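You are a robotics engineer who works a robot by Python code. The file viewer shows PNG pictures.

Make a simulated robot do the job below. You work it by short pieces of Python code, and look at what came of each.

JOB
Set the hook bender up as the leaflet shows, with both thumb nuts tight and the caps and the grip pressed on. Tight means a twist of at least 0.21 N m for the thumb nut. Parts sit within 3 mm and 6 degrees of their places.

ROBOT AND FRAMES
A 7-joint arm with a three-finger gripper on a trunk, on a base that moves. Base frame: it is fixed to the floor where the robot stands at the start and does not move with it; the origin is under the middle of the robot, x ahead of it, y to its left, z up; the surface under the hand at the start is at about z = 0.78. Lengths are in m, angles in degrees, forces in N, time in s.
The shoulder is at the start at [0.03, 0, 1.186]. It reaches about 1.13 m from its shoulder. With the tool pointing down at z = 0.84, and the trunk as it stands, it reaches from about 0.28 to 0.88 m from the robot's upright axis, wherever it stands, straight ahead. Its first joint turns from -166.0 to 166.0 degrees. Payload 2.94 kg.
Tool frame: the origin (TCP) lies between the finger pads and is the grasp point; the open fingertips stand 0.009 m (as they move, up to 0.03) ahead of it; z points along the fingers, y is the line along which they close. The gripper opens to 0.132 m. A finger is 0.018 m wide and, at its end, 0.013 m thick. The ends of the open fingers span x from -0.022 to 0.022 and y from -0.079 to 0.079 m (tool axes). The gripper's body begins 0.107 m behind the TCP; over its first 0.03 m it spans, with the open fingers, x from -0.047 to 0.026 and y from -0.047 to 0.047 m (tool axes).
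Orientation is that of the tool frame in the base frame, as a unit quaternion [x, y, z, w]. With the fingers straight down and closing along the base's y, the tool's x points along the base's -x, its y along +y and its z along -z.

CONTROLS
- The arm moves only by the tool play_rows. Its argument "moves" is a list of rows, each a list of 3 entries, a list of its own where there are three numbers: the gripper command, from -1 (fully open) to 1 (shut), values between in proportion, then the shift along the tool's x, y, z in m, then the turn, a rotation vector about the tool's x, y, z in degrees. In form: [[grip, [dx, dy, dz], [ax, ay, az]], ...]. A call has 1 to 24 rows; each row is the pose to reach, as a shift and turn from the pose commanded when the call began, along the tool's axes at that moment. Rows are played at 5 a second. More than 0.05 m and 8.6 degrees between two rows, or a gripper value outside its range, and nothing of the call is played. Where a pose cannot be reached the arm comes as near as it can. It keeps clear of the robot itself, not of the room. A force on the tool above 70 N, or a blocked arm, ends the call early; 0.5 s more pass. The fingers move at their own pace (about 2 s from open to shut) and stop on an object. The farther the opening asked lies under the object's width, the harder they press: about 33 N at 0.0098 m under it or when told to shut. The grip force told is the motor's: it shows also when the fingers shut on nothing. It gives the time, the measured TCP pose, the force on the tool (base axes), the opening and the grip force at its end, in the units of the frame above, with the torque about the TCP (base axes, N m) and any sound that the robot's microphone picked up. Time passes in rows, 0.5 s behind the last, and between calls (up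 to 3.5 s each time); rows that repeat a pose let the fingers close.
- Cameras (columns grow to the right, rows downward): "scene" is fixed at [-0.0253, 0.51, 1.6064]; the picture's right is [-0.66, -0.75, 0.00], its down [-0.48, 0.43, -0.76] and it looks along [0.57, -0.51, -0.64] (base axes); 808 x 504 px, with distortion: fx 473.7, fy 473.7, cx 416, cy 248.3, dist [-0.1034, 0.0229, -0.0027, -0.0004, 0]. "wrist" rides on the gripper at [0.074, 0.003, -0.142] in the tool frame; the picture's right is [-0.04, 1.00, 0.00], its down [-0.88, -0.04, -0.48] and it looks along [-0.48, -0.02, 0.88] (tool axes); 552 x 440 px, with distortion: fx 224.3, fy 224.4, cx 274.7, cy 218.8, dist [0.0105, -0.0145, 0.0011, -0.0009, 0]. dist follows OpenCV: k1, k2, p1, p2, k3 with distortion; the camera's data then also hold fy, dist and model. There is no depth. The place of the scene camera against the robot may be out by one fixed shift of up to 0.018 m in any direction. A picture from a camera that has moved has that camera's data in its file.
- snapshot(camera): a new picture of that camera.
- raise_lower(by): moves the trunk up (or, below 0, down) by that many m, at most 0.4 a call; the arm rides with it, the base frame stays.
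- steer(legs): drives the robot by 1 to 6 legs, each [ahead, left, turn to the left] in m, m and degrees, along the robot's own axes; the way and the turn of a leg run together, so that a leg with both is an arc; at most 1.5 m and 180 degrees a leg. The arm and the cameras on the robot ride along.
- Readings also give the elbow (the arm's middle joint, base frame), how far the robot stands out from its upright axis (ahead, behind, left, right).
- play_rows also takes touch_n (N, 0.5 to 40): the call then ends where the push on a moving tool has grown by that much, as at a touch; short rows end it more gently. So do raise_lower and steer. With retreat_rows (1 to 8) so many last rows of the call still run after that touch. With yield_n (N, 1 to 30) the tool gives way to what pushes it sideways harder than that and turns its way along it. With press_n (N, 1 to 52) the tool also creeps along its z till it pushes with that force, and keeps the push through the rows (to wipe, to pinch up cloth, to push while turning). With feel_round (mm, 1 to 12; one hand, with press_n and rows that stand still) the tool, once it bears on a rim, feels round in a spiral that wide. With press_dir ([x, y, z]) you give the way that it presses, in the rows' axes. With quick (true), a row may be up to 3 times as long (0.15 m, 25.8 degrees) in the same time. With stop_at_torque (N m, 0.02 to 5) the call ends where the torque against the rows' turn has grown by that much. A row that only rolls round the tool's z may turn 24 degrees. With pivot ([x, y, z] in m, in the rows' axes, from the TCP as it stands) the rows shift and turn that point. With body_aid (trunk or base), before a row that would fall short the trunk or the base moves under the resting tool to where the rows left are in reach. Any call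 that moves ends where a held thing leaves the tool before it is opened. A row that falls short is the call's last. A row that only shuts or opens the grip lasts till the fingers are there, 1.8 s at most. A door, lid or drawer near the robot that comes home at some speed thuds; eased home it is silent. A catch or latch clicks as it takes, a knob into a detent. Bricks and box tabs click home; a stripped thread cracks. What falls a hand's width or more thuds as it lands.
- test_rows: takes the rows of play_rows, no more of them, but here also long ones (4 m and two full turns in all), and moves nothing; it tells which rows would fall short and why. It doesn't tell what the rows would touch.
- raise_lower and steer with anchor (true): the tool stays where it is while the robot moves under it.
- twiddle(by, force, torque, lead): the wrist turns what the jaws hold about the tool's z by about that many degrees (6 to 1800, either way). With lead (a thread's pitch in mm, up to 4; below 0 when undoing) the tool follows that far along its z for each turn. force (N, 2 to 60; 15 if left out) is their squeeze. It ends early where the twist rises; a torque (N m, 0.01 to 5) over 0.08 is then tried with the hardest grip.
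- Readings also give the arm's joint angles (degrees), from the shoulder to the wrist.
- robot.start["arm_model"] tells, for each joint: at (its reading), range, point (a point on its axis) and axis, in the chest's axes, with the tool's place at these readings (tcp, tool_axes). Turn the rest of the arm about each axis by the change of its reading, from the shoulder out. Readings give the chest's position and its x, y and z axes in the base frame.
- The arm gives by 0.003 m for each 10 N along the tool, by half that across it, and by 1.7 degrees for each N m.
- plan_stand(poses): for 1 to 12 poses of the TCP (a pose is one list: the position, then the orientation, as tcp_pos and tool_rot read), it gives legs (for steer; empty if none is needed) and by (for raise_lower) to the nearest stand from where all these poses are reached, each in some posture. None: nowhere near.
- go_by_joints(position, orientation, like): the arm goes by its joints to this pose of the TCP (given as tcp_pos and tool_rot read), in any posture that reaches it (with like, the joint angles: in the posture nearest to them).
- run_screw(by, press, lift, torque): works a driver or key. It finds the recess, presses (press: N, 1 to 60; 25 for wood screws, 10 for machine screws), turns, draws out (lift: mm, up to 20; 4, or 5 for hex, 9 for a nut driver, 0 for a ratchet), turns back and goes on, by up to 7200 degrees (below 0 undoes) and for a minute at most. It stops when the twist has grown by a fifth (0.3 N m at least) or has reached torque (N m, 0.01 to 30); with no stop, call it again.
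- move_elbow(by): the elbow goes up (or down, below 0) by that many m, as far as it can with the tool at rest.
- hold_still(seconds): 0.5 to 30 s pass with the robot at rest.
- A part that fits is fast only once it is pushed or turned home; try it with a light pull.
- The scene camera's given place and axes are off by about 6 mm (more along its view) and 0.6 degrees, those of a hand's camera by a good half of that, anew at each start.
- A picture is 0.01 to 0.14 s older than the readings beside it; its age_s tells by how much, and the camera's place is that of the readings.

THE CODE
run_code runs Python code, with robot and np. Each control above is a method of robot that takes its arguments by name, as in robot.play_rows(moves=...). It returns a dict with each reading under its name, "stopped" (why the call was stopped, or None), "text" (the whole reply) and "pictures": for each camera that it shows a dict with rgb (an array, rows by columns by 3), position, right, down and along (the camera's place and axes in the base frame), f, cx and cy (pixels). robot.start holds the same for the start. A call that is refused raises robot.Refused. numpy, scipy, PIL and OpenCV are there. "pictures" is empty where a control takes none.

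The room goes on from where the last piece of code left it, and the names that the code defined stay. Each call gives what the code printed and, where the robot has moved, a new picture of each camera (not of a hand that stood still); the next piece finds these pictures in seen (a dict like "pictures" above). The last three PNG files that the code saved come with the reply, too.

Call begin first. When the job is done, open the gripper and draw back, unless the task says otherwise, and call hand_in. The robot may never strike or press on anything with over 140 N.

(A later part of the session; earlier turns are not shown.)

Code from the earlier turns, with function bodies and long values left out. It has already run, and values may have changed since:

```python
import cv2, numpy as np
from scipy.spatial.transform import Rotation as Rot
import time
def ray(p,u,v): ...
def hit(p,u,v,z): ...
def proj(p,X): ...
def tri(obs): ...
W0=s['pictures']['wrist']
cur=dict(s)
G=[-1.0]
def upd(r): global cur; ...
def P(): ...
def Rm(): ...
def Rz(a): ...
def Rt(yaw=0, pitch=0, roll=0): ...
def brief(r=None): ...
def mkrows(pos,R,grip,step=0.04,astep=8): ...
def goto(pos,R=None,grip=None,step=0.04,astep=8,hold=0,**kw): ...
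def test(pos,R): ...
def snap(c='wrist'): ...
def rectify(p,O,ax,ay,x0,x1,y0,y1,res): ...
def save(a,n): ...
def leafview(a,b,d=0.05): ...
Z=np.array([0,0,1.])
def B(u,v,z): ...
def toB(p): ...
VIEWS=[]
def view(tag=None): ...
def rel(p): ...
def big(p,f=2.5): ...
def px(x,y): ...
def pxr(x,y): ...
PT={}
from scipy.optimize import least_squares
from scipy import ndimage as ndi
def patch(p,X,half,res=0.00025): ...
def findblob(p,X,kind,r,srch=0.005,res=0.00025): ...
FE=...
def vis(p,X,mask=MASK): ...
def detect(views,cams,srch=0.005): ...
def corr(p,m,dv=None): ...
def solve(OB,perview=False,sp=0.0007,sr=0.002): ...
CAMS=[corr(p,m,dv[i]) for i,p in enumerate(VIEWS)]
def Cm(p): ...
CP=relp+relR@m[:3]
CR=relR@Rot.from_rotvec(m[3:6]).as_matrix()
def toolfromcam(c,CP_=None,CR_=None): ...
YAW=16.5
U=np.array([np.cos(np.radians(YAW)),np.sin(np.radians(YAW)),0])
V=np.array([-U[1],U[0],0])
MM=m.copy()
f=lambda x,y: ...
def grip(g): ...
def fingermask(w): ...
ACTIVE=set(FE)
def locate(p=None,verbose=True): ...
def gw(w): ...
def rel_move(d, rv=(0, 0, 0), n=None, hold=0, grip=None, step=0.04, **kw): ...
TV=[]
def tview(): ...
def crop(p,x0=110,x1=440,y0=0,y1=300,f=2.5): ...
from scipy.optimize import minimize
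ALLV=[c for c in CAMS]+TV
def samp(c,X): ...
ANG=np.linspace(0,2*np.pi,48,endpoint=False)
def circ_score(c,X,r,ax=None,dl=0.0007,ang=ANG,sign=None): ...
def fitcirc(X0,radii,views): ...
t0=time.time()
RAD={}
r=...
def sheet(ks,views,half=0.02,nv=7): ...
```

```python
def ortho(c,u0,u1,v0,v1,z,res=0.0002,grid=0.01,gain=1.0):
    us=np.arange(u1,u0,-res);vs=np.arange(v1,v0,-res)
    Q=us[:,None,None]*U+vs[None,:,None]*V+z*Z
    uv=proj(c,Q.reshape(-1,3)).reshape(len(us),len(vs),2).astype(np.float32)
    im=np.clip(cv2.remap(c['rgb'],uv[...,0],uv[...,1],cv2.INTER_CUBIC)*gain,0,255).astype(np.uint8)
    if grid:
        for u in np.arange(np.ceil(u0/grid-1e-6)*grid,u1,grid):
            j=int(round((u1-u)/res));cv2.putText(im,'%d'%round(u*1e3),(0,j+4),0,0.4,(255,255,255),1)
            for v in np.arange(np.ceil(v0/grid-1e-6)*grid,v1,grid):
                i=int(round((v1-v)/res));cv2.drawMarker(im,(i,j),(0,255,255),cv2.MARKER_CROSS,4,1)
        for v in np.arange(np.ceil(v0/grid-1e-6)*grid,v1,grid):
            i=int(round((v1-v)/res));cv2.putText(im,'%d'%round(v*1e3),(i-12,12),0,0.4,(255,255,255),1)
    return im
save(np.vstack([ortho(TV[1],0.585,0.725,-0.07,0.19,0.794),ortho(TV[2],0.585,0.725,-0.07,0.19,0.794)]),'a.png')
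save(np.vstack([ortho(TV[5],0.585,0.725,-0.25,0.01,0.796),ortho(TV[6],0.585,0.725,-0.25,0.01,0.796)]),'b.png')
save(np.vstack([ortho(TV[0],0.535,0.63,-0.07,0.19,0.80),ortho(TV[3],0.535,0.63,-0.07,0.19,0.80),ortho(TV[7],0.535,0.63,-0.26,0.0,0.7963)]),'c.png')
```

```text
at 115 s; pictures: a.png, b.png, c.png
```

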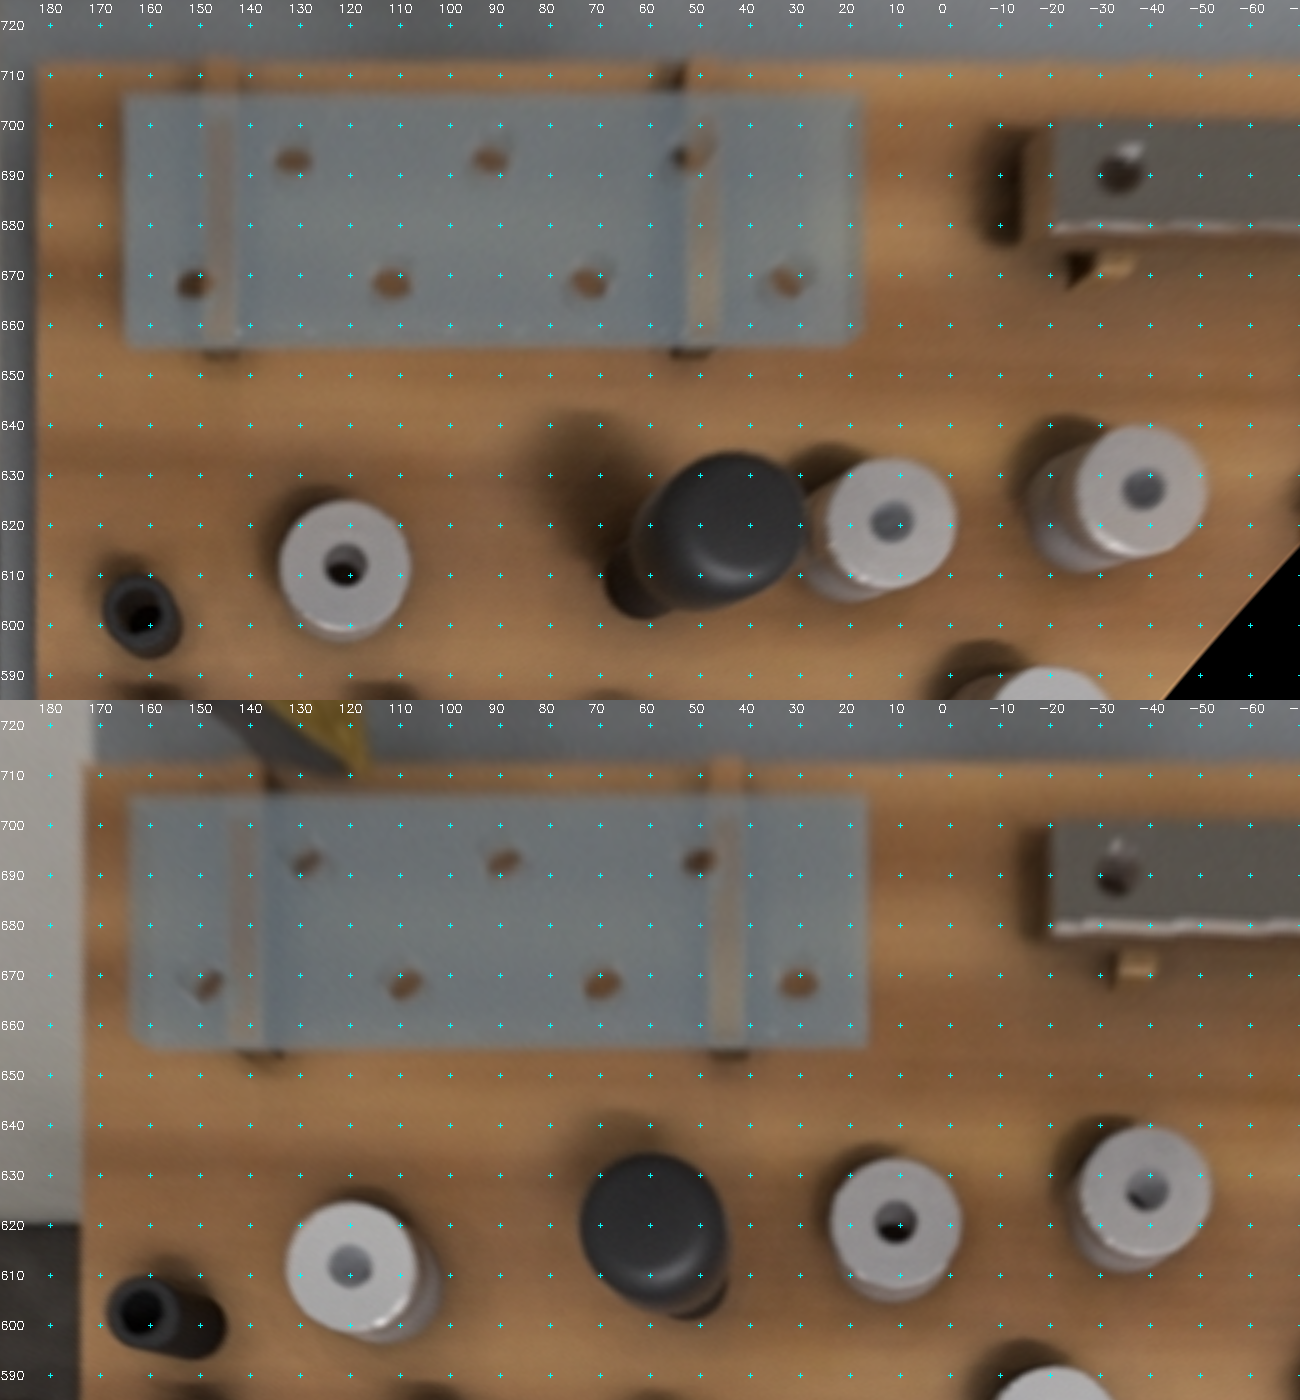

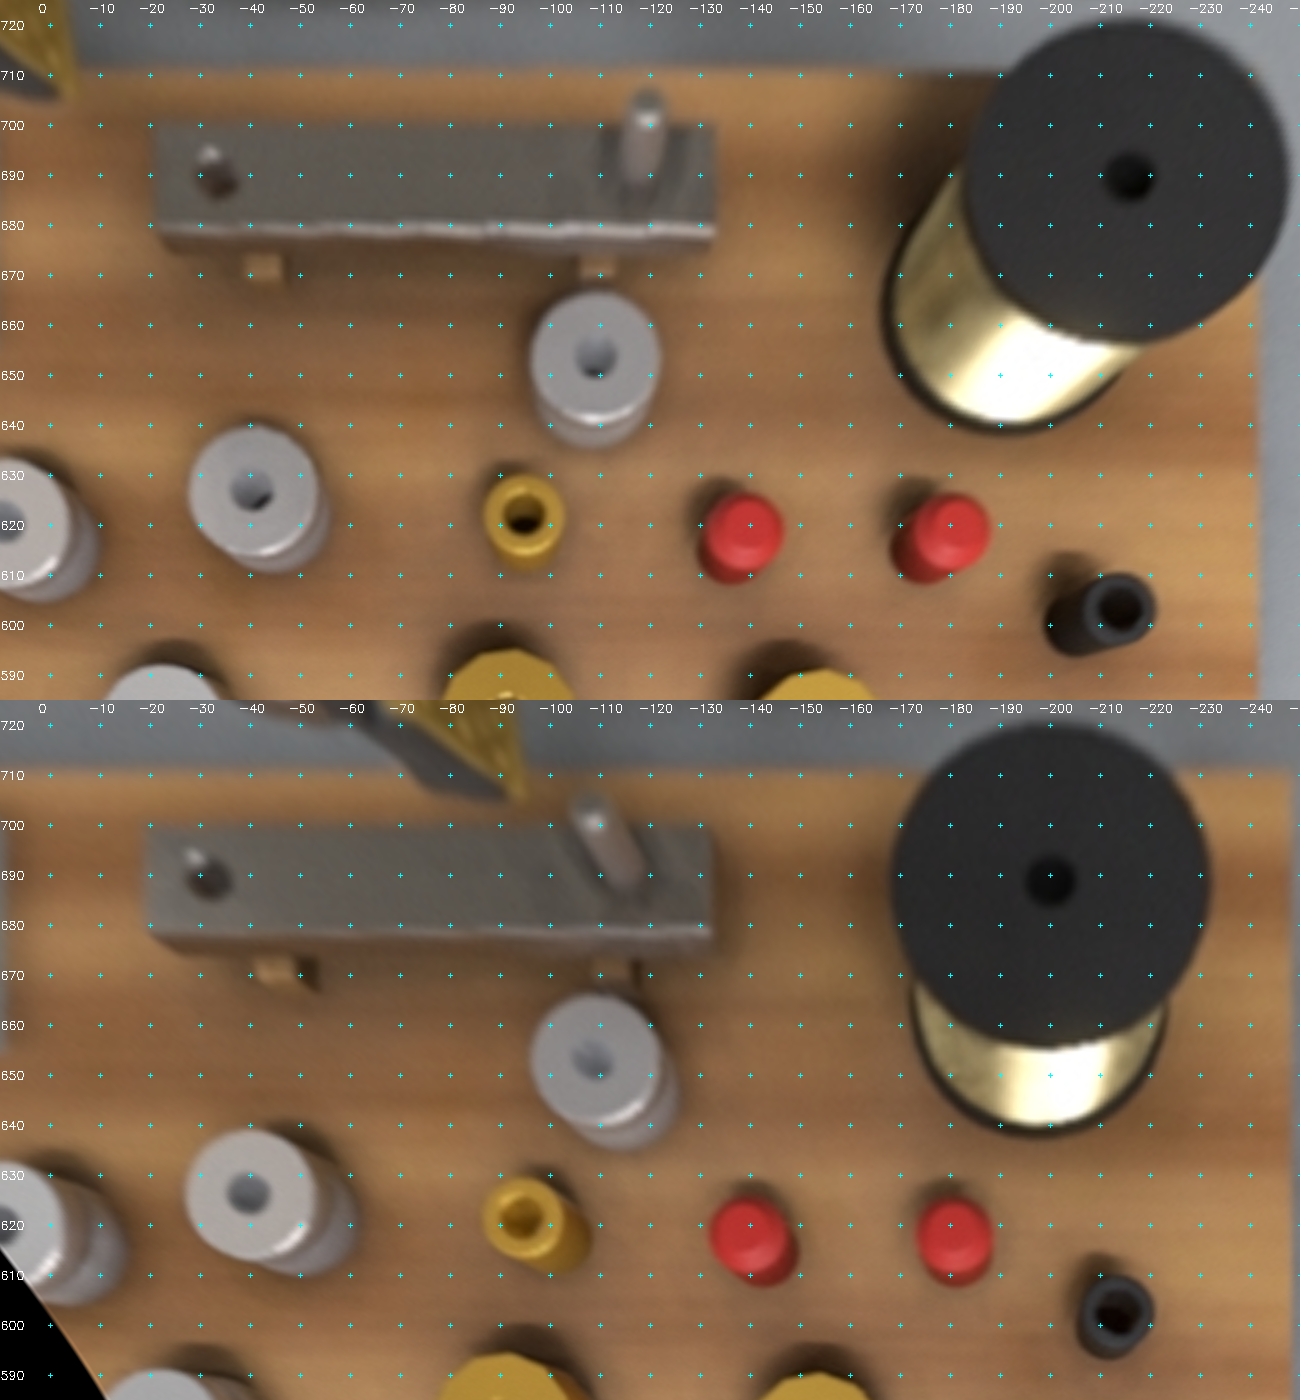

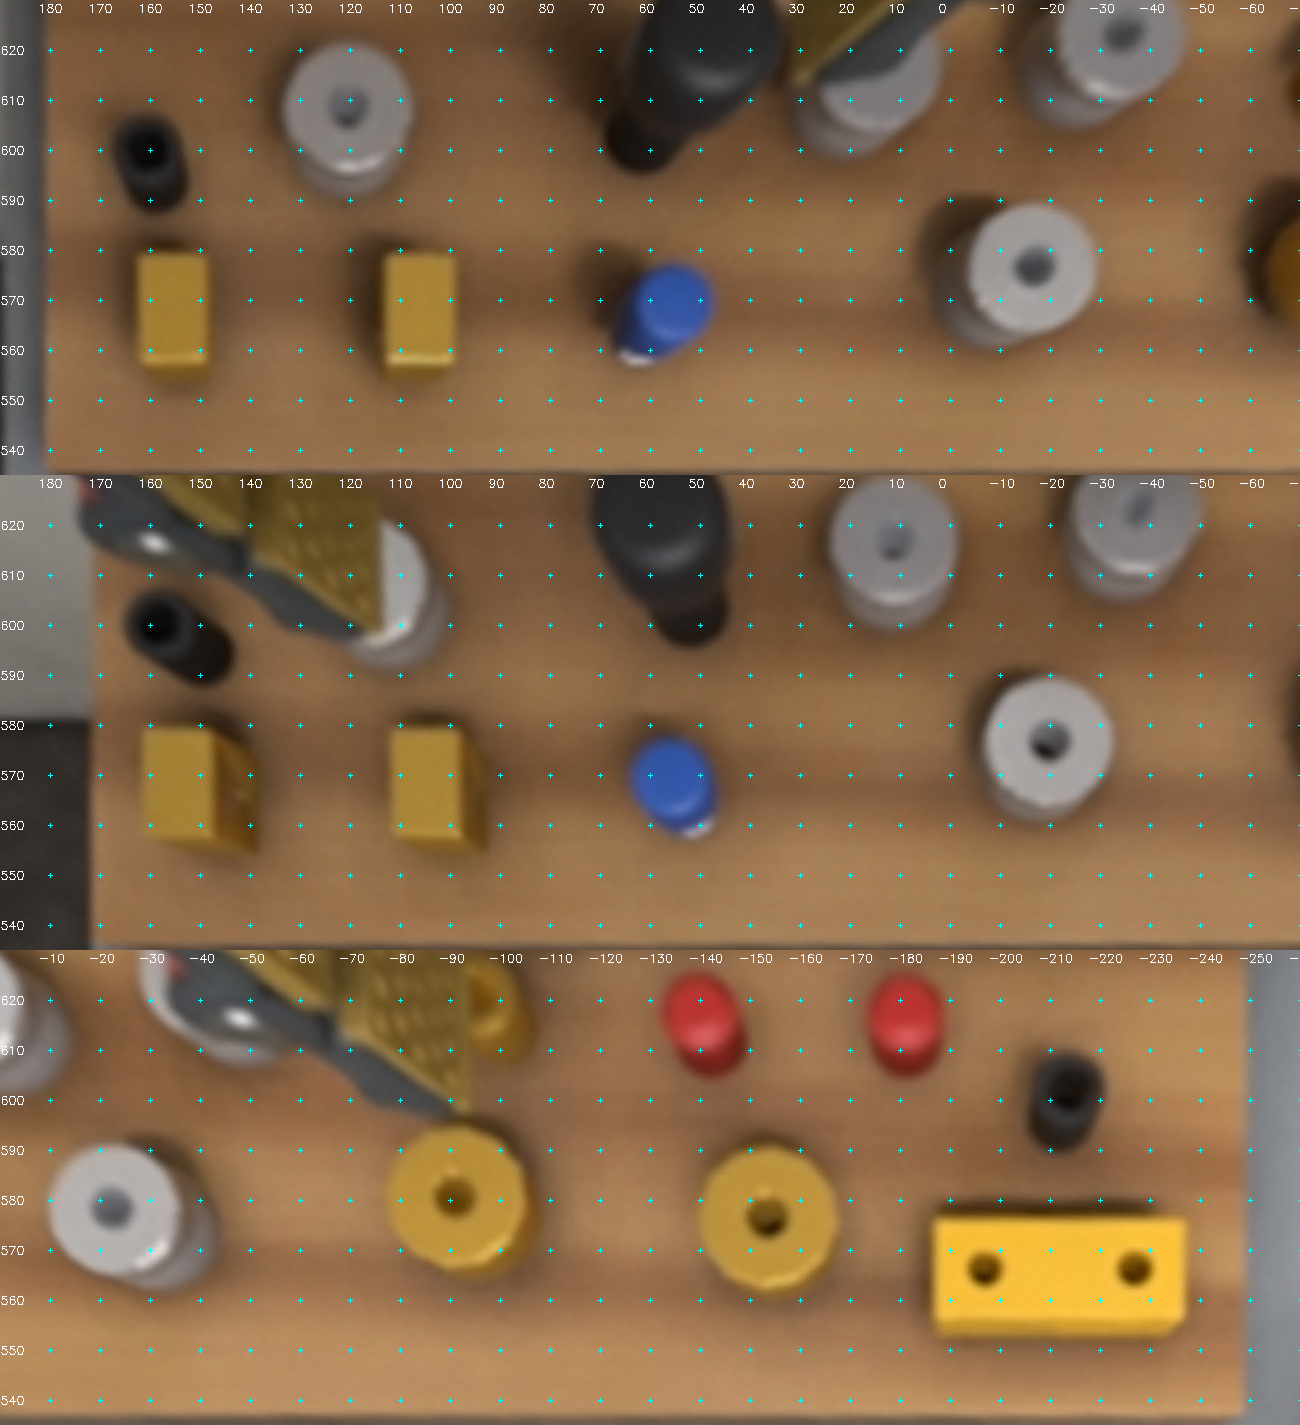

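```python
ZB=0.7804;TIP=0.0297
for k,(u,v,z) in dict(bush=(.6215,-.0947,.7945),capA=(.6185,-.1392,.796),capB=(.6183,-.1807,.796),SA=(.6025,.1612,.7955),SB=(.603,-.2138,.7955),GA=(.5685,.1055,.799),GB=(.5685,.155,.799),blue=(.5687,.0557,.803),grip=(.613,.056,.824),RA=(.6118,.1205,.7942),RB=(.6206,.0107,.7942),RC=(.6265,-.0392,.7942),RD=(.5787,-.0208,.7942),RE=(.6537,-.1086,.7942)).items(): PT[k]=B(u,v,z)
OBS={}
def cyl(k,r,X=None): b=toB(PT[k] if X is None else X);OBS[k]=('c',b[0],b[1],r,b[2])
def box(k,u0,u1,v0,v1,z): OBS[k]=('b',(u0+u1)/2,(v0+v1)/2,((u1-u0)/2,(v1-v0)/2),z)
for k in('RA','RB','RC','RD','RE'): cyl(k,.013)
for k,r in dict(NA=.0142,NB=.0142,bush=.008,capA=.008,capB=.008,SA=.007,SB=.007,blue=.008,grip=.0125,spool=.028,spoolpin=.004,studL=.004,studR=.004,pivot=.004,d1=.003,d2=.003,stop=.003,r1=.004,r2=.004,r3=.004,r4=.004,r5=.004).items(): cyl(k,r)
cyl('levp',.004,B(.690,-.1165,.815))
box('GA',.557,.580,.0985,.1125,.799);box('GB',.557,.580,.148,.162,.799);box('Y',.556,.576,-.237,-.187,.7963)
box('cover',.6555,.7055,.016,.164,.7935);box('lever',.679,.701,-.1325,-.0205,.796)
box('rail1',.655,.71,.139,.145,.789);box('rail2',.655,.71,.042,.048,.789);box('rail3',.674,.705,-.047,-.040,.789);box('rail4',.674,.705,-.113,-.106,.789)
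box('block',.432,.478,-.233,-.213,.7945);box('redtray',.37,.55,-.39,-.265,.80)
def handpts(w):
    pts=[]
    for sg,xs in((-1,np.linspace(-.009,.009,10)),(1,np.r_[np.linspace(-.022,-.004,10),np.linspace(.004,.022,10)])):
        for dz in(0,.003,.006,.009,.012,.016,.02,.025,.03,.04,.05,.06):
            th=.013 if dz<.011 else .018
            for t in np.linspace(0,th,6):
                for x in xs: pts.append((x,sg*(w/2+t),TIP-dz))
    return np.array(pts)
def clear(tcp,R,w,skip=(),n=3):
    Q=(tcp+handpts(w)@R.T)@np.array([U,V,Z]).T;out=[]
    for k,(t,u,v,r,z) in OBS.items():
        if k in skip: continue
        if t=='c': dh=np.hypot(Q[:,0]-u,Q[:,1]-v)-r
        else:
            a=np.abs(Q[:,0]-u)-r[0];b=np.abs(Q[:,1]-v)-r[1];dh=np.where((a>0)&(b>0),np.hypot(a,b),np.maximum(a,b))
        dz=Q[:,2]-z;d=np.where((dh>0)&(dz>0),np.hypot(dh,dz),np.maximum(dh,dz));out.append((round(float(d.min())*1e3,1),k))
    out.sort();sh=1
    for L,r in((.268,.043),(.24,.04),(.21,.04),(.18,.045),(.15,.05),(.12,.05)):
        c=toB(tcp-R[:,2]*L);sh=min(sh,np.hypot(max(.663-c[0],0),max(c[2]-1.091,1.07-c[2],0))-r)
    return out[:n],'floor',round(float(Q[:,2].min()-ZB)*1e3,1),'shelf',round(float(sh)*1e3,1)
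def gpose(X,depth,yaw,pitch,roll=0):
    R=Rt(YAW+yaw,pitch,roll);return X-depth*Z-R[:,2]*TIP,R
for k,opts in dict(RD=[(0,0),(-30,0),(30,0)],RC=[(0,3.5),(-20,4),(20,4)],RB=[(0,2.5),(-30,3),(30,3),(-45,3.5),(45,3.5)],RA=[(0,1),(-20,1),(20,1),(30,1)],RE=[(0,9),(-20,9.5),(-10,9),(10,9)]).items():
    for yw,pt in opts: print(k,yw,pt,clear(*gpose(PT[k],.0095,yw,pt),.036,skip=[k]))
```

```text
RD 0 0 ([(6.9, 'RB'), (19.9, 'NA'), (25.8, 'RC')], 'floor', 4.3, 'shelf', 41.3)
RD -30 0 ([(2.5, 'RB'), (17.3, 'RC'), (22.2, 'NA')], 'floor', 4.3, 'shelf', 41.3)
RD 30 0 ([(10.8, 'RC'), (19.2, 'RB'), (21.2, 'NA')], 'floor', 4.3, 'shelf', 41.3)
RC 0 3.5 ([(2.3, 'RB'), (11.7, 'bush'), (12.2, 'RD')], 'floor', 3.0, 'shelf', 11.7)
RC -20 4 ([(0.9, 'RB'), (11.2, 'bush'), (18.2, 'NA')], 'floor', 2.8, 'shelf', 13.0)
RC 20 4 ([(3.0, 'RD'), (3.1, 'RB'), (12.1, 'bush')], 'floor', 2.8, 'shelf', 13.0)
RB 0 2.5 ([(-3.2, 'grip'), (2.9, 'RC'), (12.4, 'rail2')], 'floor', 3.3, 'shelf', 12.4)
RB -30 3 ([(-6.8, 'grip'), (0.4, 'cover'), (3.9, 'RD')], 'floor', 3.1, 'shelf', 12.9)
RB 30 3 ([(-5.5, 'grip'), (2.5, 'RC'), (20.9, 'blue')], 'floor', 3.1, 'shelf', 12.9)
RB -45 3.5 ([(-1.4, 'cover'), (0.6, 'grip'), (3.6, 'RD')], 'floor', 3.0, 'shelf', 12.3)
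RB 45 3.5 ([(-6.9, 'grip'), (8.9, 'RC'), (18.1, 'RD')], 'floor', 3.0, 'shelf', 12.3)
RA 0 1 ([(1.0, 'SA'), (9.6, 'GB'), (16.0, 'grip')], 'floor', 3.9, 'shelf', 13.4)
RA -20 1 ([(-2.9, 'SA'), (11.5, 'cover'), (11.9, 'rail1')], 'floor', 3.9, 'shelf', 13.1)
RA 20 1 ([(0.8, 'GB'), (1.3, 'SA'), (14.9, 'grip')], 'floor', 3.9, 'shelf', 13.1)
RA 30 1 ([(1.3, 'SA'), (3.7, 'GB'), (13.0, 'GA')], 'floor', 3.9, 'shelf', 12.7)
RE 0 9 ([(1.5, 'bush'), (3.6, 'lever'), (15.4, 'rail4')], 'floor', 0.9, 'shelf', 12.9)
RE -20 9.5 ([(-5.7, 'lever'), (4.7, 'capA'), (6.9, 'rail4')], 'floor', 0.7, 'shelf', 12.5)
RE -10 9 ([(-1.5, 'lever'), (6.4, 'bush'), (10.4, 'capA')], 'floor', 0.9, 'shelf', 12.2)
RE 10 9 ([(-1.7, 'bush'), (7.0, 'lever'), (14.5, 'rail4')], 'floor', 0.9, 'shelf', 12.2)
at 115 s; pictures: none, as the robot has not moved
```

```python
RING=dict(**{k:(.0131,.0042) for k in('RA','RB','RC','RD','RE')},NA=(.0139,.0039),NB=(.0139,.0039),bush=(.008,.0043),SA=(.007,.0044),SB=(.007,.0044),spool=(.028,.0043))
def findring(c,X,radii,srch=0.002,ax=None,wts=None):
    a,b=(U,V) if ax is None else ax
    wts=wts or [1]*len(radii)
    def f(x):
        Q=X+(x[0]*a+x[1]*b)*1e-3
        return -sum(w_*circ_score(c,Q,r,ax,sign=(-1 if (i==1) else None)) for i,(r,w_) in enumerate(zip(radii,wts)))
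    g=np.arange(-srch*1e3,srch*1e3+.01,1.0)
    x0=np.array(min(((i,j) for i in g for j in g),key=f))
    r=minimize(f,x0,method='Nelder-Mead',options=dict(initial_simplex=np.vstack([x0,x0+np.eye(2)*0.5]),xatol=0.02,fatol=1e-3))
    return X+(r.x[0]*a+r.x[1]*b)*1e-3,-r.fun
_fb=findblob
def findblob(p,X,kind,r,srch=0.005,res=0.00025):
    if kind=='ring':
        Q,sc=findring(p,X,r,min(srch,0.002));return Q,(1 if sc>7 else 0)
    return _fb(p,X,kind,r,srch,res)
for k,r in RING.items(): FE[k]=('ring',r)
keys=list(FE)
RAW=[dict(p) for p in VIEWS]
inv=lambda c:c
CC=CAMS+TV
OB2=[]
for i,c in enumerate(CC):
    for k,(kind,r) in FE.items():
        if not vis(c,PT[k]): continue
        if kind=='ring':
            d=c['position']-PT[k]
            if np.linalg.norm(d)>0.30 or d[2]/np.linalg.norm(d)<0.7 or not all(vis(c,PT[k]+r[0]*d) for d in(U,-U,V,-V)): continue
        X,sc=findblob(c,PT[k],kind,r,0.002)
        if X is not None and sc>0.72: OB2.append((i,k,proj(c,X)[0],sc))
nk=len(keys);free=[k for k in keys if k in RING or k in('Y1','Y2')]
def fn(x,OB2):
    X=dict(PT);X.update(zip(free,x[:3*len(free)].reshape(-1,3)));dv=x[3*len(free):].reshape(-1,6)
    cams=CAMS+[corr(c,np.zeros(6),d) for c,d in zip(TV,dv)]
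    XX=np.array([X[k] for k in keys]);pr=[proj(c,XX) for c in cams]
    e=np.array([pr[i][keys.index(k)]-uv for i,k,uv,c in OB2]).ravel()/0.2
    return np.r_[e,(dv[:,:3]/0.00045).ravel(),(dv[:,3:]/0.0008).ravel()]
x0=np.r_[np.array([PT[k] for k in free]).ravel(),np.zeros(6*len(TV))]
r=least_squares(fn,x0,args=(OB2,),loss='soft_l1',x_scale=0.001)
e=r.fun[:2*len(OB2)].reshape(-1,2)*0.2
for k,X in zip(free,r.x[:3*len(free)].reshape(-1,3)):
    ee=e[[o[1]==k for o in OB2]];print(k,toB(X),len(ee),np.sqrt((ee**2).mean()).round(2));PT[k]=X
TV=[corr(c,np.zeros(6),d) for c,d in zip(TV,r.x[3*len(free):].reshape(-1,6))]
print(r.x[3*len(free):].reshape(-1,6)*1e3)
```

```text
Y1 [ 0.5661 -0.1969  0.7963] 12 0.08
Y2 [ 0.566  -0.2269  0.7962] 12 0.06
RA [0.6117 0.1203 0.7937] 5 0.12
RB [0.6203 0.0111 0.794 ] 5 0.08
RC [ 0.6267 -0.0391  0.7939] 5 0.1
RD [ 0.5788 -0.0207  0.7939] 8 0.09
RE [ 0.6538 -0.1086  0.7939] 4 0.09
NA [ 0.5805 -0.0908  0.7961] 8 0.09
NB [ 0.5764 -0.1533  0.7962] 5 0.11
bush [ 0.6219 -0.0941  0.7939] 4 0.09
SA [0.6024 0.1616 0.7944] 3 0.05
SB [ 0.6028 -0.2141  0.795 ] 3 0.06
spool [ 0.6695 -0.1985  0.8218] 2 0.01
[[-0.0751  0.2466 -0.0481  0.0485  0.0513  0.3577]
 [-0.0627 -0.6217  0.0267 -0.2646  0.0136 -0.1202]
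 [-0.1767  0.1392  0.1237  0.1749  0.105  -0.2372]
 [-0.1114  0.2869  0.1973  0.0782 -0.0364 -0.1848]
 [-0.0584 -0.0015 -0.0421 -0.0688  0.0155  0.1656]
 [-0.8559  0.346   0.0444  0.1608  0.226   0.1818]
 [ 0.1732 -0.1544 -0.6764 -0.244  -0.0966 -0.2126]
 [-0.1031 -0.0047  0.1027 -0.0374  0.0403  0.2076]]
at 115 s; pictures: none, as the robot has not moved
```

```python
ACTIVE=set(FE)
def relto(c,tcp,R,n=None,hold=0,grip=None,step=0.04,**kw):
    if grip is not None: G[0]=grip
    dd=c['R'].T@(tcp-c['t']);rr=Rot.from_matrix(c['R'].T@R).as_rotvec(degrees=True)
    n=n or int(max(1,np.ceil(np.linalg.norm(dd)/step),np.ceil(np.linalg.norm(rr)/8)))
    rows=[[float(G[0]),(dd*i/n).tolist(),(rr*i/n).tolist()] for i in range(1,n+1)];rows+=[rows[-1]]*hold
    r=upd(robot.play_rows(moves=rows,**kw))
    if r['stopped']: print('STOP',r['stopped'][:90])
    return r
def err(c,tcp,R,at=TIP):
    return toB(c['t']+c['R'][:,2]*at-tcp-R[:,2]*at)*1e3,Rot.from_matrix(c['R']@R.T).as_rotvec(degrees=True)
def fine(tcp,R,tol=0.4,it=4,at=TIP):
    for i in range(it+1):
        c=locate(verbose=False);e,a=err(c,tcp,R,at)
        print('  n',c['n'],'err mm',np.round(e,2),'deg',np.round(a,2))
        if (np.abs(e[:2]).max()<tol and abs(e[2])<2*tol and np.abs(a).max()<0.6) or i==it: break
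        relto(c,tcp,R,hold=3)
    return c
def travel(tcp,R,grip=None,zsafe=0.885):
    # up, across, down; TCP height zsafe keeps tips and a held part above all pins
    p=P()
    if p[2]<zsafe-0.003:
        z=Rm()[:,2];goto(p-z*(zsafe-p[2])/-z[2],Rm())
    top=tcp-R[:,2]*max(0,(zsafe-tcp[2]))/-R[2,2]
    goto(top,R,grip=grip)
    return goto(tcp,R,hold=2)
def zoom(c,name='a.png',f=5):
    save(cv2.resize(c['rgb'][120:300,170:390],None,fx=f,fy=f,interpolation=cv2.INTER_CUBIC),name)
k='RD';tcp,R=gpose(PT[k],.0095,0,0)
travel(tcp-R[:,2]*0.02,R,grip=gw(0.036))
c=fine(tcp-R[:,2]*0.02,R)
relto(c,tcp,R,n=4,hold=2,touch_n=4);brief()
c=locate();print(err(c,tcp,R));zoom(c)
```

```text
n 8 err mm [-0.57  0.25 -0.18] deg [0.16 0.   0.19]
  n 8 err mm [ 0.76 -0.35 -1.05] deg [0.17 0.08 0.22]
  n 8 err mm [-0.06  0.03  0.56] deg [ 0.12  0.06 -0.3 ]
t 121.3 p [0.5596, 0.1453, 0.8144] F [-0.3, -1.2, 0.0] T [0.01, -0.02, -0.01] w 0.0359 gf 0.1 stop None
loc n=8 rms=0.12 [ 0.5786 -0.0202  0.8144] read [ 0.5778 -0.0196  0.8144] rot [ 0.37 -0.1  -0.21]
(array([-0.1331,  0.2891,  0.3252]), array([-0.3282, -0.1997,  0.2058]))
at 121 s; pictures: scene, wrist, a.png
```

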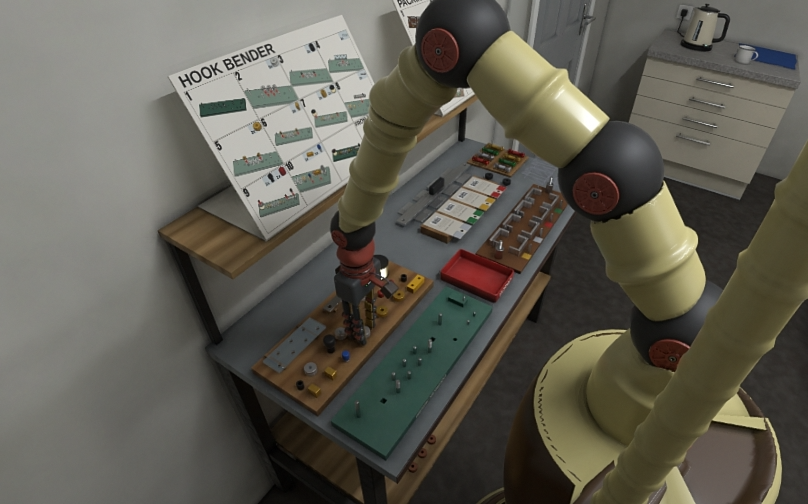

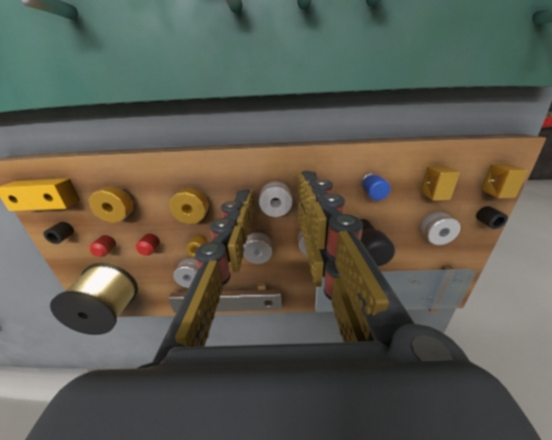

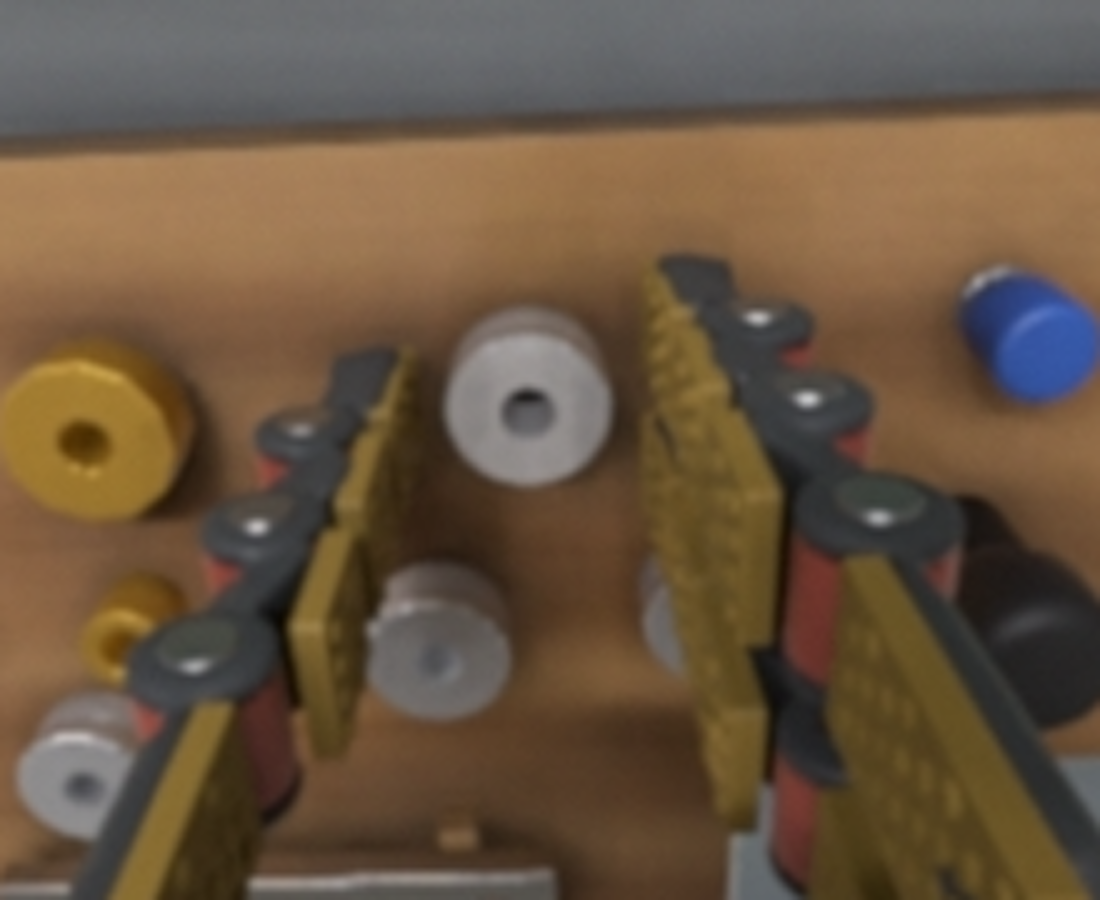

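```python
H={}
def inhand(c,radii,srch=0.002,wts=None):
    # H['p']: centre of top face in tool axes, H['R']: part axes (U,V,Z at pick-up) in tool axes
    X=c['t']+c['R']@H['p'];A=c['R']@H['R']
    Q,sc=findring(c,X,radii,srch,ax=(A[:,0],A[:,1]),wts=wts)
    H['p']=c['R'].T@(Q-c['t']);print('  in hand mm',np.round(H['p']*1e3,2),'score',round(sc,1));return Q
def overlay(c,X,radii,A=None,name='a.png',f=6,hw=70):
    A=np.array([U,V,Z]).T if A is None else A
    u,v=proj(c,X)[0];x0,y0=int(u)-hw,max(0,int(v)-hw)
    im=cv2.resize(c['rgb'][y0:y0+2*hw,x0:x0+2*hw],None,fx=f,fy=f,interpolation=cv2.INTER_CUBIC)
    for r in radii:
        for q in proj(c,X+r*(np.cos(ANG[::2])[:,None]*A[:,0]+np.sin(ANG[::2])[:,None]*A[:,1])):
            cv2.circle(im,(int(round((q[0]-x0+.5)*f-.5)),int(round((q[1]-y0+.5)*f-.5))),1,(0,255,0),-1)
    if name: save(im,name)
    return im
def close_on(k,w,radii=None,X=None):
    ACTIVE.discard(k);OBS.pop(k,None)
    grip(gw(w));upd(robot.hold_still(seconds=0.6));brief()
    c=locate();H.clear();H['p']=c['R'].T@((PT[k] if X is None else X)-c['t']);H['R']=c['R'].T@np.array([U,V,Z]).T
    print('  expected mm',np.round(H['p']*1e3,2))
    if radii: inhand(c,radii)
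    return c
c=close_on('RD',0.019,RING['RD'])
rel_move([0,0,0.02],n=4,hold=2);brief();c=locate();Q=inhand(c,RING['RD']);overlay(c,Q,RING['RD'])
```

```text
t 123.1 p [0.5598, 0.1454, 0.8147] F [-0.8, -0.4, -0.1] T [-0.03, 0.0, -0.01] w 0.0249 gf 15.6 stop None
loc n=7 rms=0.13 [ 0.5788 -0.0202  0.8147] read [ 0.578  -0.0196  0.8147] rot [ 0.41 -0.02 -0.21]
  expected mm [-0.01 -0.37 20.87]
  in hand mm [ 0.06  0.01 20.87] score 14.2
t 124.4 p [0.5602, 0.1448, 0.8349] F [0.2, -0.2, 0.6] T [0.0, -0.01, 0.02] w 0.0249 gf 16.6 stop None
loc n=7 rms=0.16 [ 0.5782 -0.02    0.8345] read [ 0.5783 -0.0203  0.8349] rot [ 0.3  -0.06 -0.25]
  in hand mm [ 0.03  0.02 20.87] score 14.0
at 124 s; pictures: scene, wrist, a.png
```

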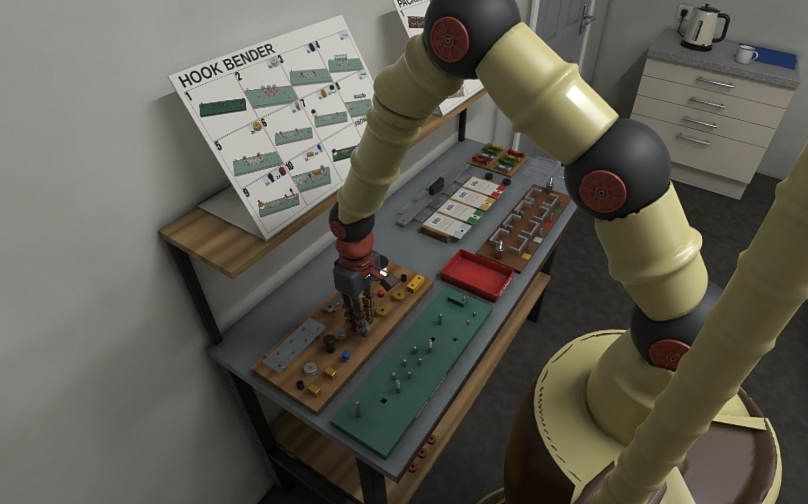

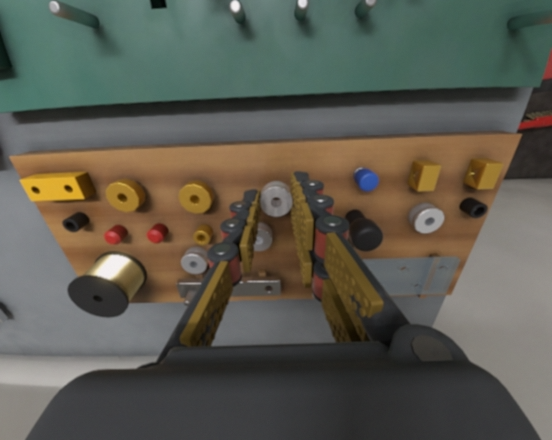

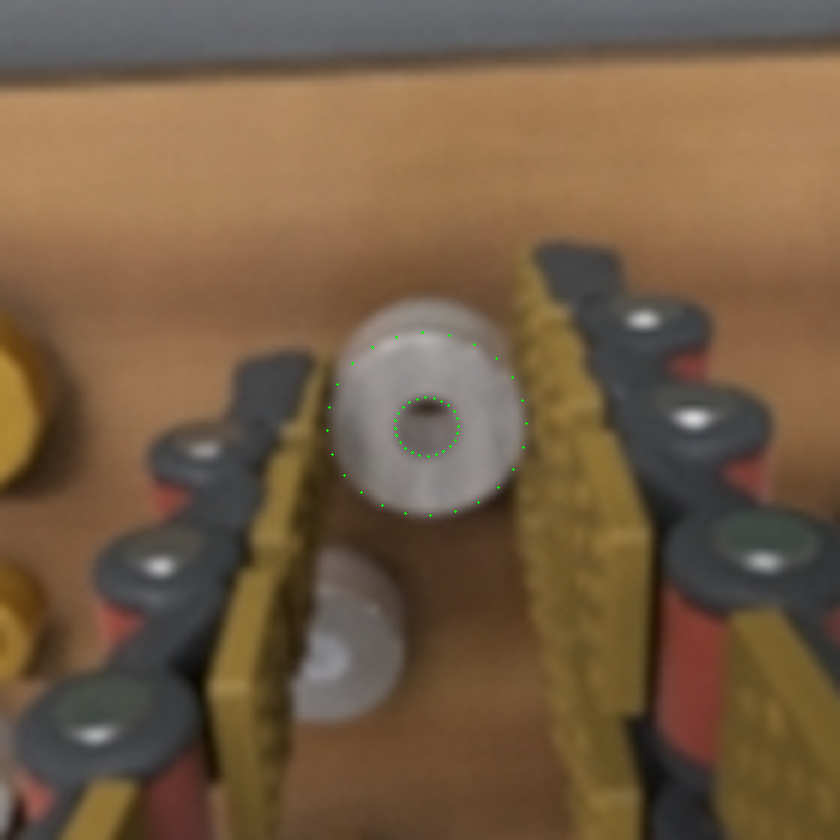

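```python
UVZ=np.array([U,V,Z]).T
def ppose(Xtop,yaw):
    R=Rz(yaw)@UVZ@H['R'].T;return Xtop-R@H['p'],R
def at(k,z): X=PT[k].copy();X[2]=z;return X
def partpos(c): return toB(c['t']+c['R']@H['p'])
def hover(k,yaw,h,radii=None,gap=0.002,tol=0.25,ztop=None):
    ztop=PT[k][2] if ztop is None else ztop
    X=at(k,ztop+h+gap);ACTIVE.discard(k)
    tcp,R=ppose(X+0.004*Z,yaw);travel(tcp,R)
    c=locate(verbose=False)
    if radii: inhand(c,radii)
    tcp,R=ppose(X,yaw);relto(c,tcp,R,hold=3)
    return fine(tcp,R,tol=tol,at=H['p'][2]+h)
def lower(dz,touch=4,stepz=0.001):
    n=int(min(22,np.ceil(dz/stepz)));r=rel_move([0,0,-dz],n=n,touch_n=touch,hold=1);brief()
    c=locate(verbose=False);print('  part top',partpos(c),'n',c['n']);return c
print(clear(*ppose(at('r3',ZB+.014),-90),0.032,skip=['r3']))
c=hover('r3',-90,.014,RING['RD'])
c=lower(0.012);overlay(c,c['t']+c['R']@H['p'],RING['RD'],c['R']@H['R'])
```

```text
([(6.9, 'r4'), (7.2, 'r2'), (19.9, 'r1')], 'floor', 4.9, 'shelf', 161.6)
  in hand mm [-0.14  0.07 20.86] score 13.4
  n 11 err mm [-0.42  0.31 -0.15] deg [-0.04 -0.16 -0.15]
  n 11 err mm [ 0.29 -0.32 -0.92] deg [ 0.28  0.27 -0.12]
  n 11 err mm [0.54 0.37 0.62] deg [-0.12 -0.05 -0.16]
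  n 10 err mm [-0.06 -0.12 -0.32] deg [-0.21 -0.13 -0.15]
t 134.7 p [0.4368, 0.1304, 0.8344] F [1.2, 1.7, 0.9] T [0.06, -0.04, 0.0] w 0.0249 gf 16.0 stop stopped in row 6: the force on the tool changed by as much as was asked; the commanded pose now lies on the row's line, as far along as the tool got
  part top [0.4563 0.0001 0.813 ] n 11
at 135 s; pictures: scene, wrist, a.png
```

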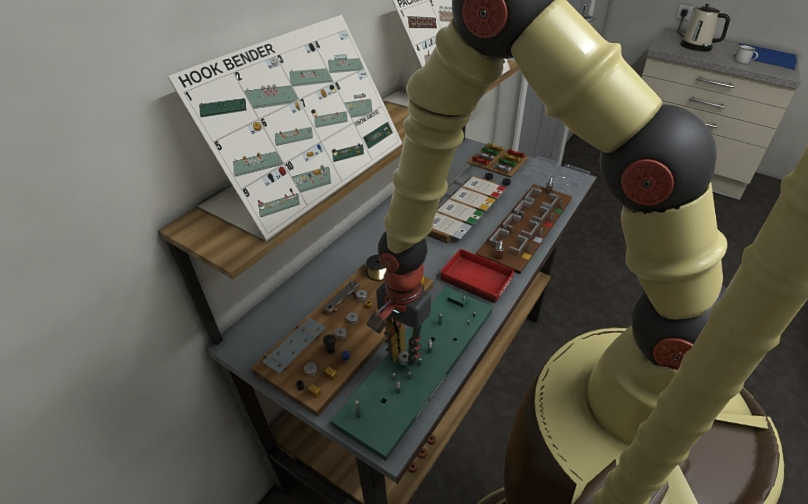

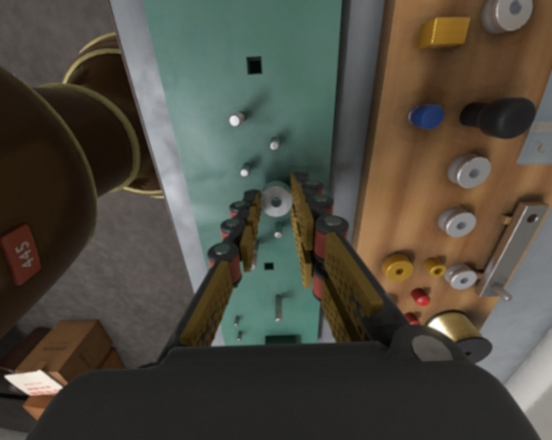

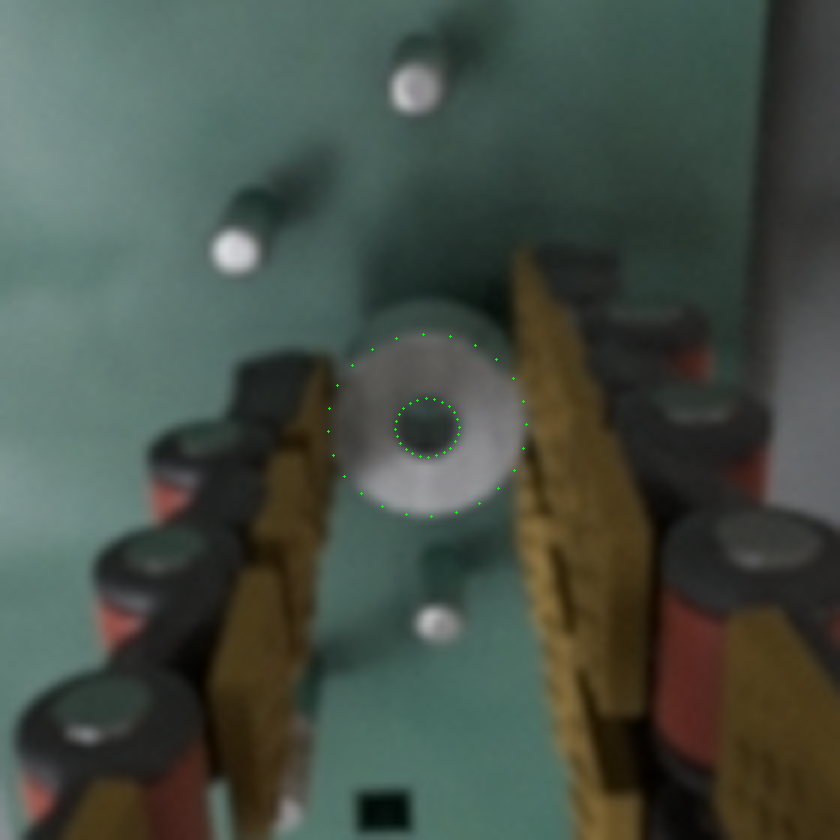

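```python
def press(f,n=6,feel=None,**kw):
    d=(Rm().T@(-Z)).tolist()
    if feel: kw['feel_round']=feel
    r=upd(robot.play_rows(moves=[[float(G[0]),[0,0,0],[0,0,0]]]*n,press_n=f,press_dir=d,**kw));brief()
    c=locate(verbose=False);print('  part top',partpos(c),'n',c['n'],'tilt',np.round(Rot.from_matrix(c['R']@H['R']@UVZ.T).as_rotvec(degrees=True),1));return c
rel_move(0.0007*V,hold=2);c=locate();print(partpos(c))
c=press(8,feel=2);print(cur['text']);overlay(c,c['t']+c['R']@H['p'],RING['RD'],c['R']@H['R'])
```

```text
loc n=10 rms=0.16 [0.4562 0.0009 0.8336] read [0.4561 0.0018 0.8327] rot [ 0.3   0.09 89.88]
[0.4562 0.0007 0.8127]
t 153.9 p [0.4372, 0.1307, 0.8118] F [1.8, -0.5, 7.7] T [0.07, -0.09, -0.02] w 0.0249 gf 16.1 stop None
  part top [0.4562 0.0004 0.7895] n 7 tilt [  0.2  -0.5 -89.3]
clock: 153.9
tcp_pos: [0.4372, 0.1307, 0.8118]
tool_rot: [0.591, 0.807, -0.002, 0.003]
wrist_force: [1.8, -0.5, 7.7]
mean force: [1.48, 0.59, 6.58]
wrist_torque: [0.07, -0.09, -0.02]
gripper_width: 0.0249
grasp_force: 16.1
joint angles: [-17.9, 28.4, 21.4, 119.3, -1.8, 10.7, 92.1]
elbow: [0.3176, 0.0909, 1.4809]
joints allow a turn about the tool's z of: [80.0, -260.0]
the tool went since the first touch: [-0.0002, 0.0, -0.0044]
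trunk travel left (down, up): [-0.233, 0.307]
robot x, y, heading: [0.0002, 0.0033, -0.1]
stands out: [0.495, 0.27, 0.277, 0.27]
chest position: [0.0049, 0.0021, 1.1683]
chest axes: [[1.0, 0.0, -0.0039], [0.0, 1.0, -0.0018], [0.0039, 0.0018, 1.0]]
at 154 s; pictures: scene, wrist, a.png
```

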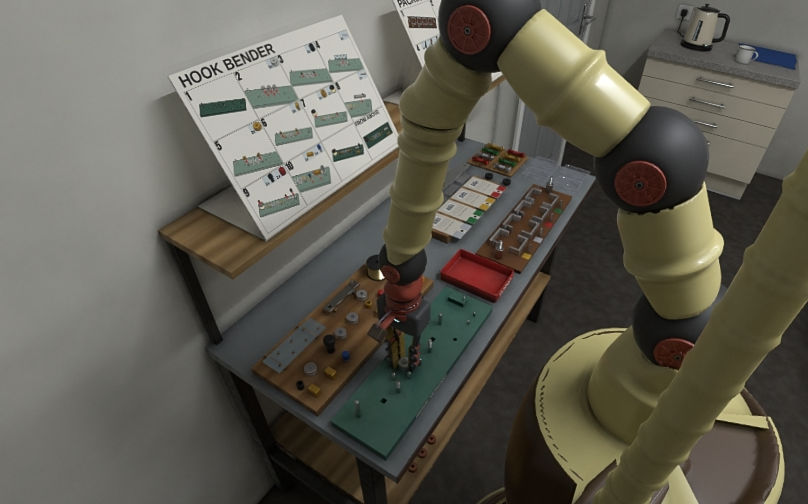

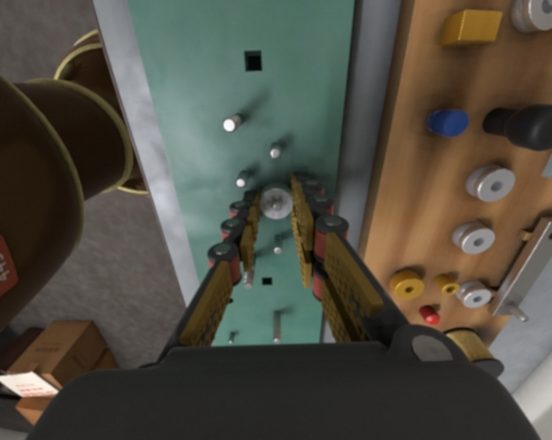

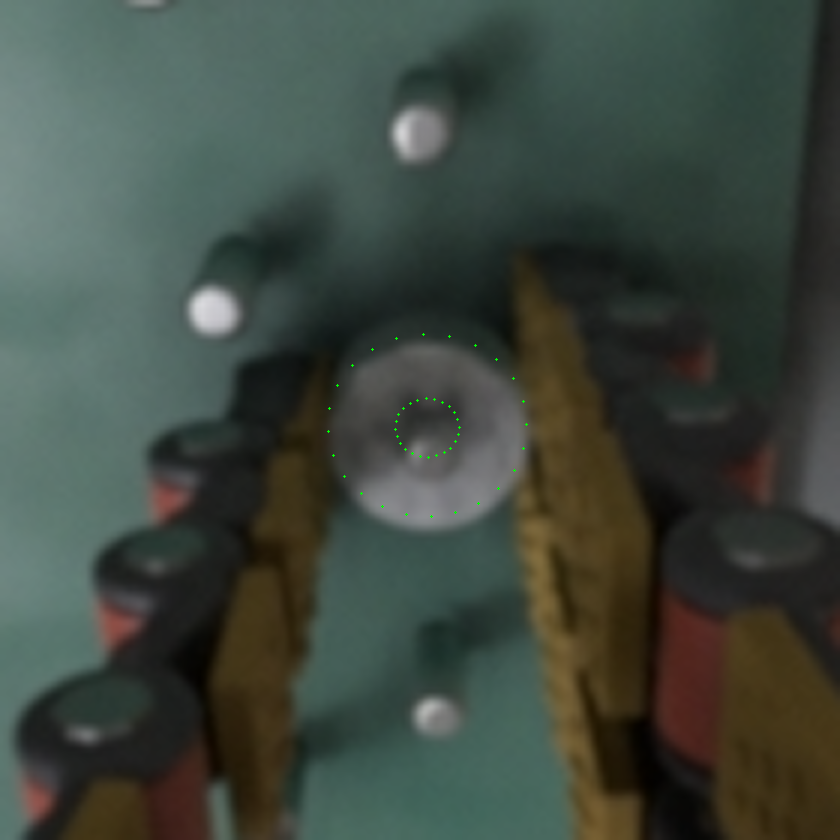

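```python
def release(w,up=0.035):
    grip(gw(w));upd(robot.hold_still(seconds=0.5));z=Rm()[:,2]
    r=rel_move(-z*up,n=max(3,int(up/0.007)),hold=1);brief()
rel_move([0,0,0.002]);release(0.033)
c=locate();X=at('r3',ZB+.014);overlay(c,X,RING['RD']);cyl('RD_',.013,X)
```

```text
t 157.3 p [0.4371, 0.1304, 0.8468] F [-0.1, -0.2, 0.9] T [0.02, -0.02, 0.0] w 0.0333 gf 0.1 stop None
loc n=12 rms=0.18 [0.4556 0.0015 0.8454] read [0.4561 0.0009 0.8468] rot [ 0.17 -0.18 89.65]
at 157 s; pictures: scene, wrist, a.png
```

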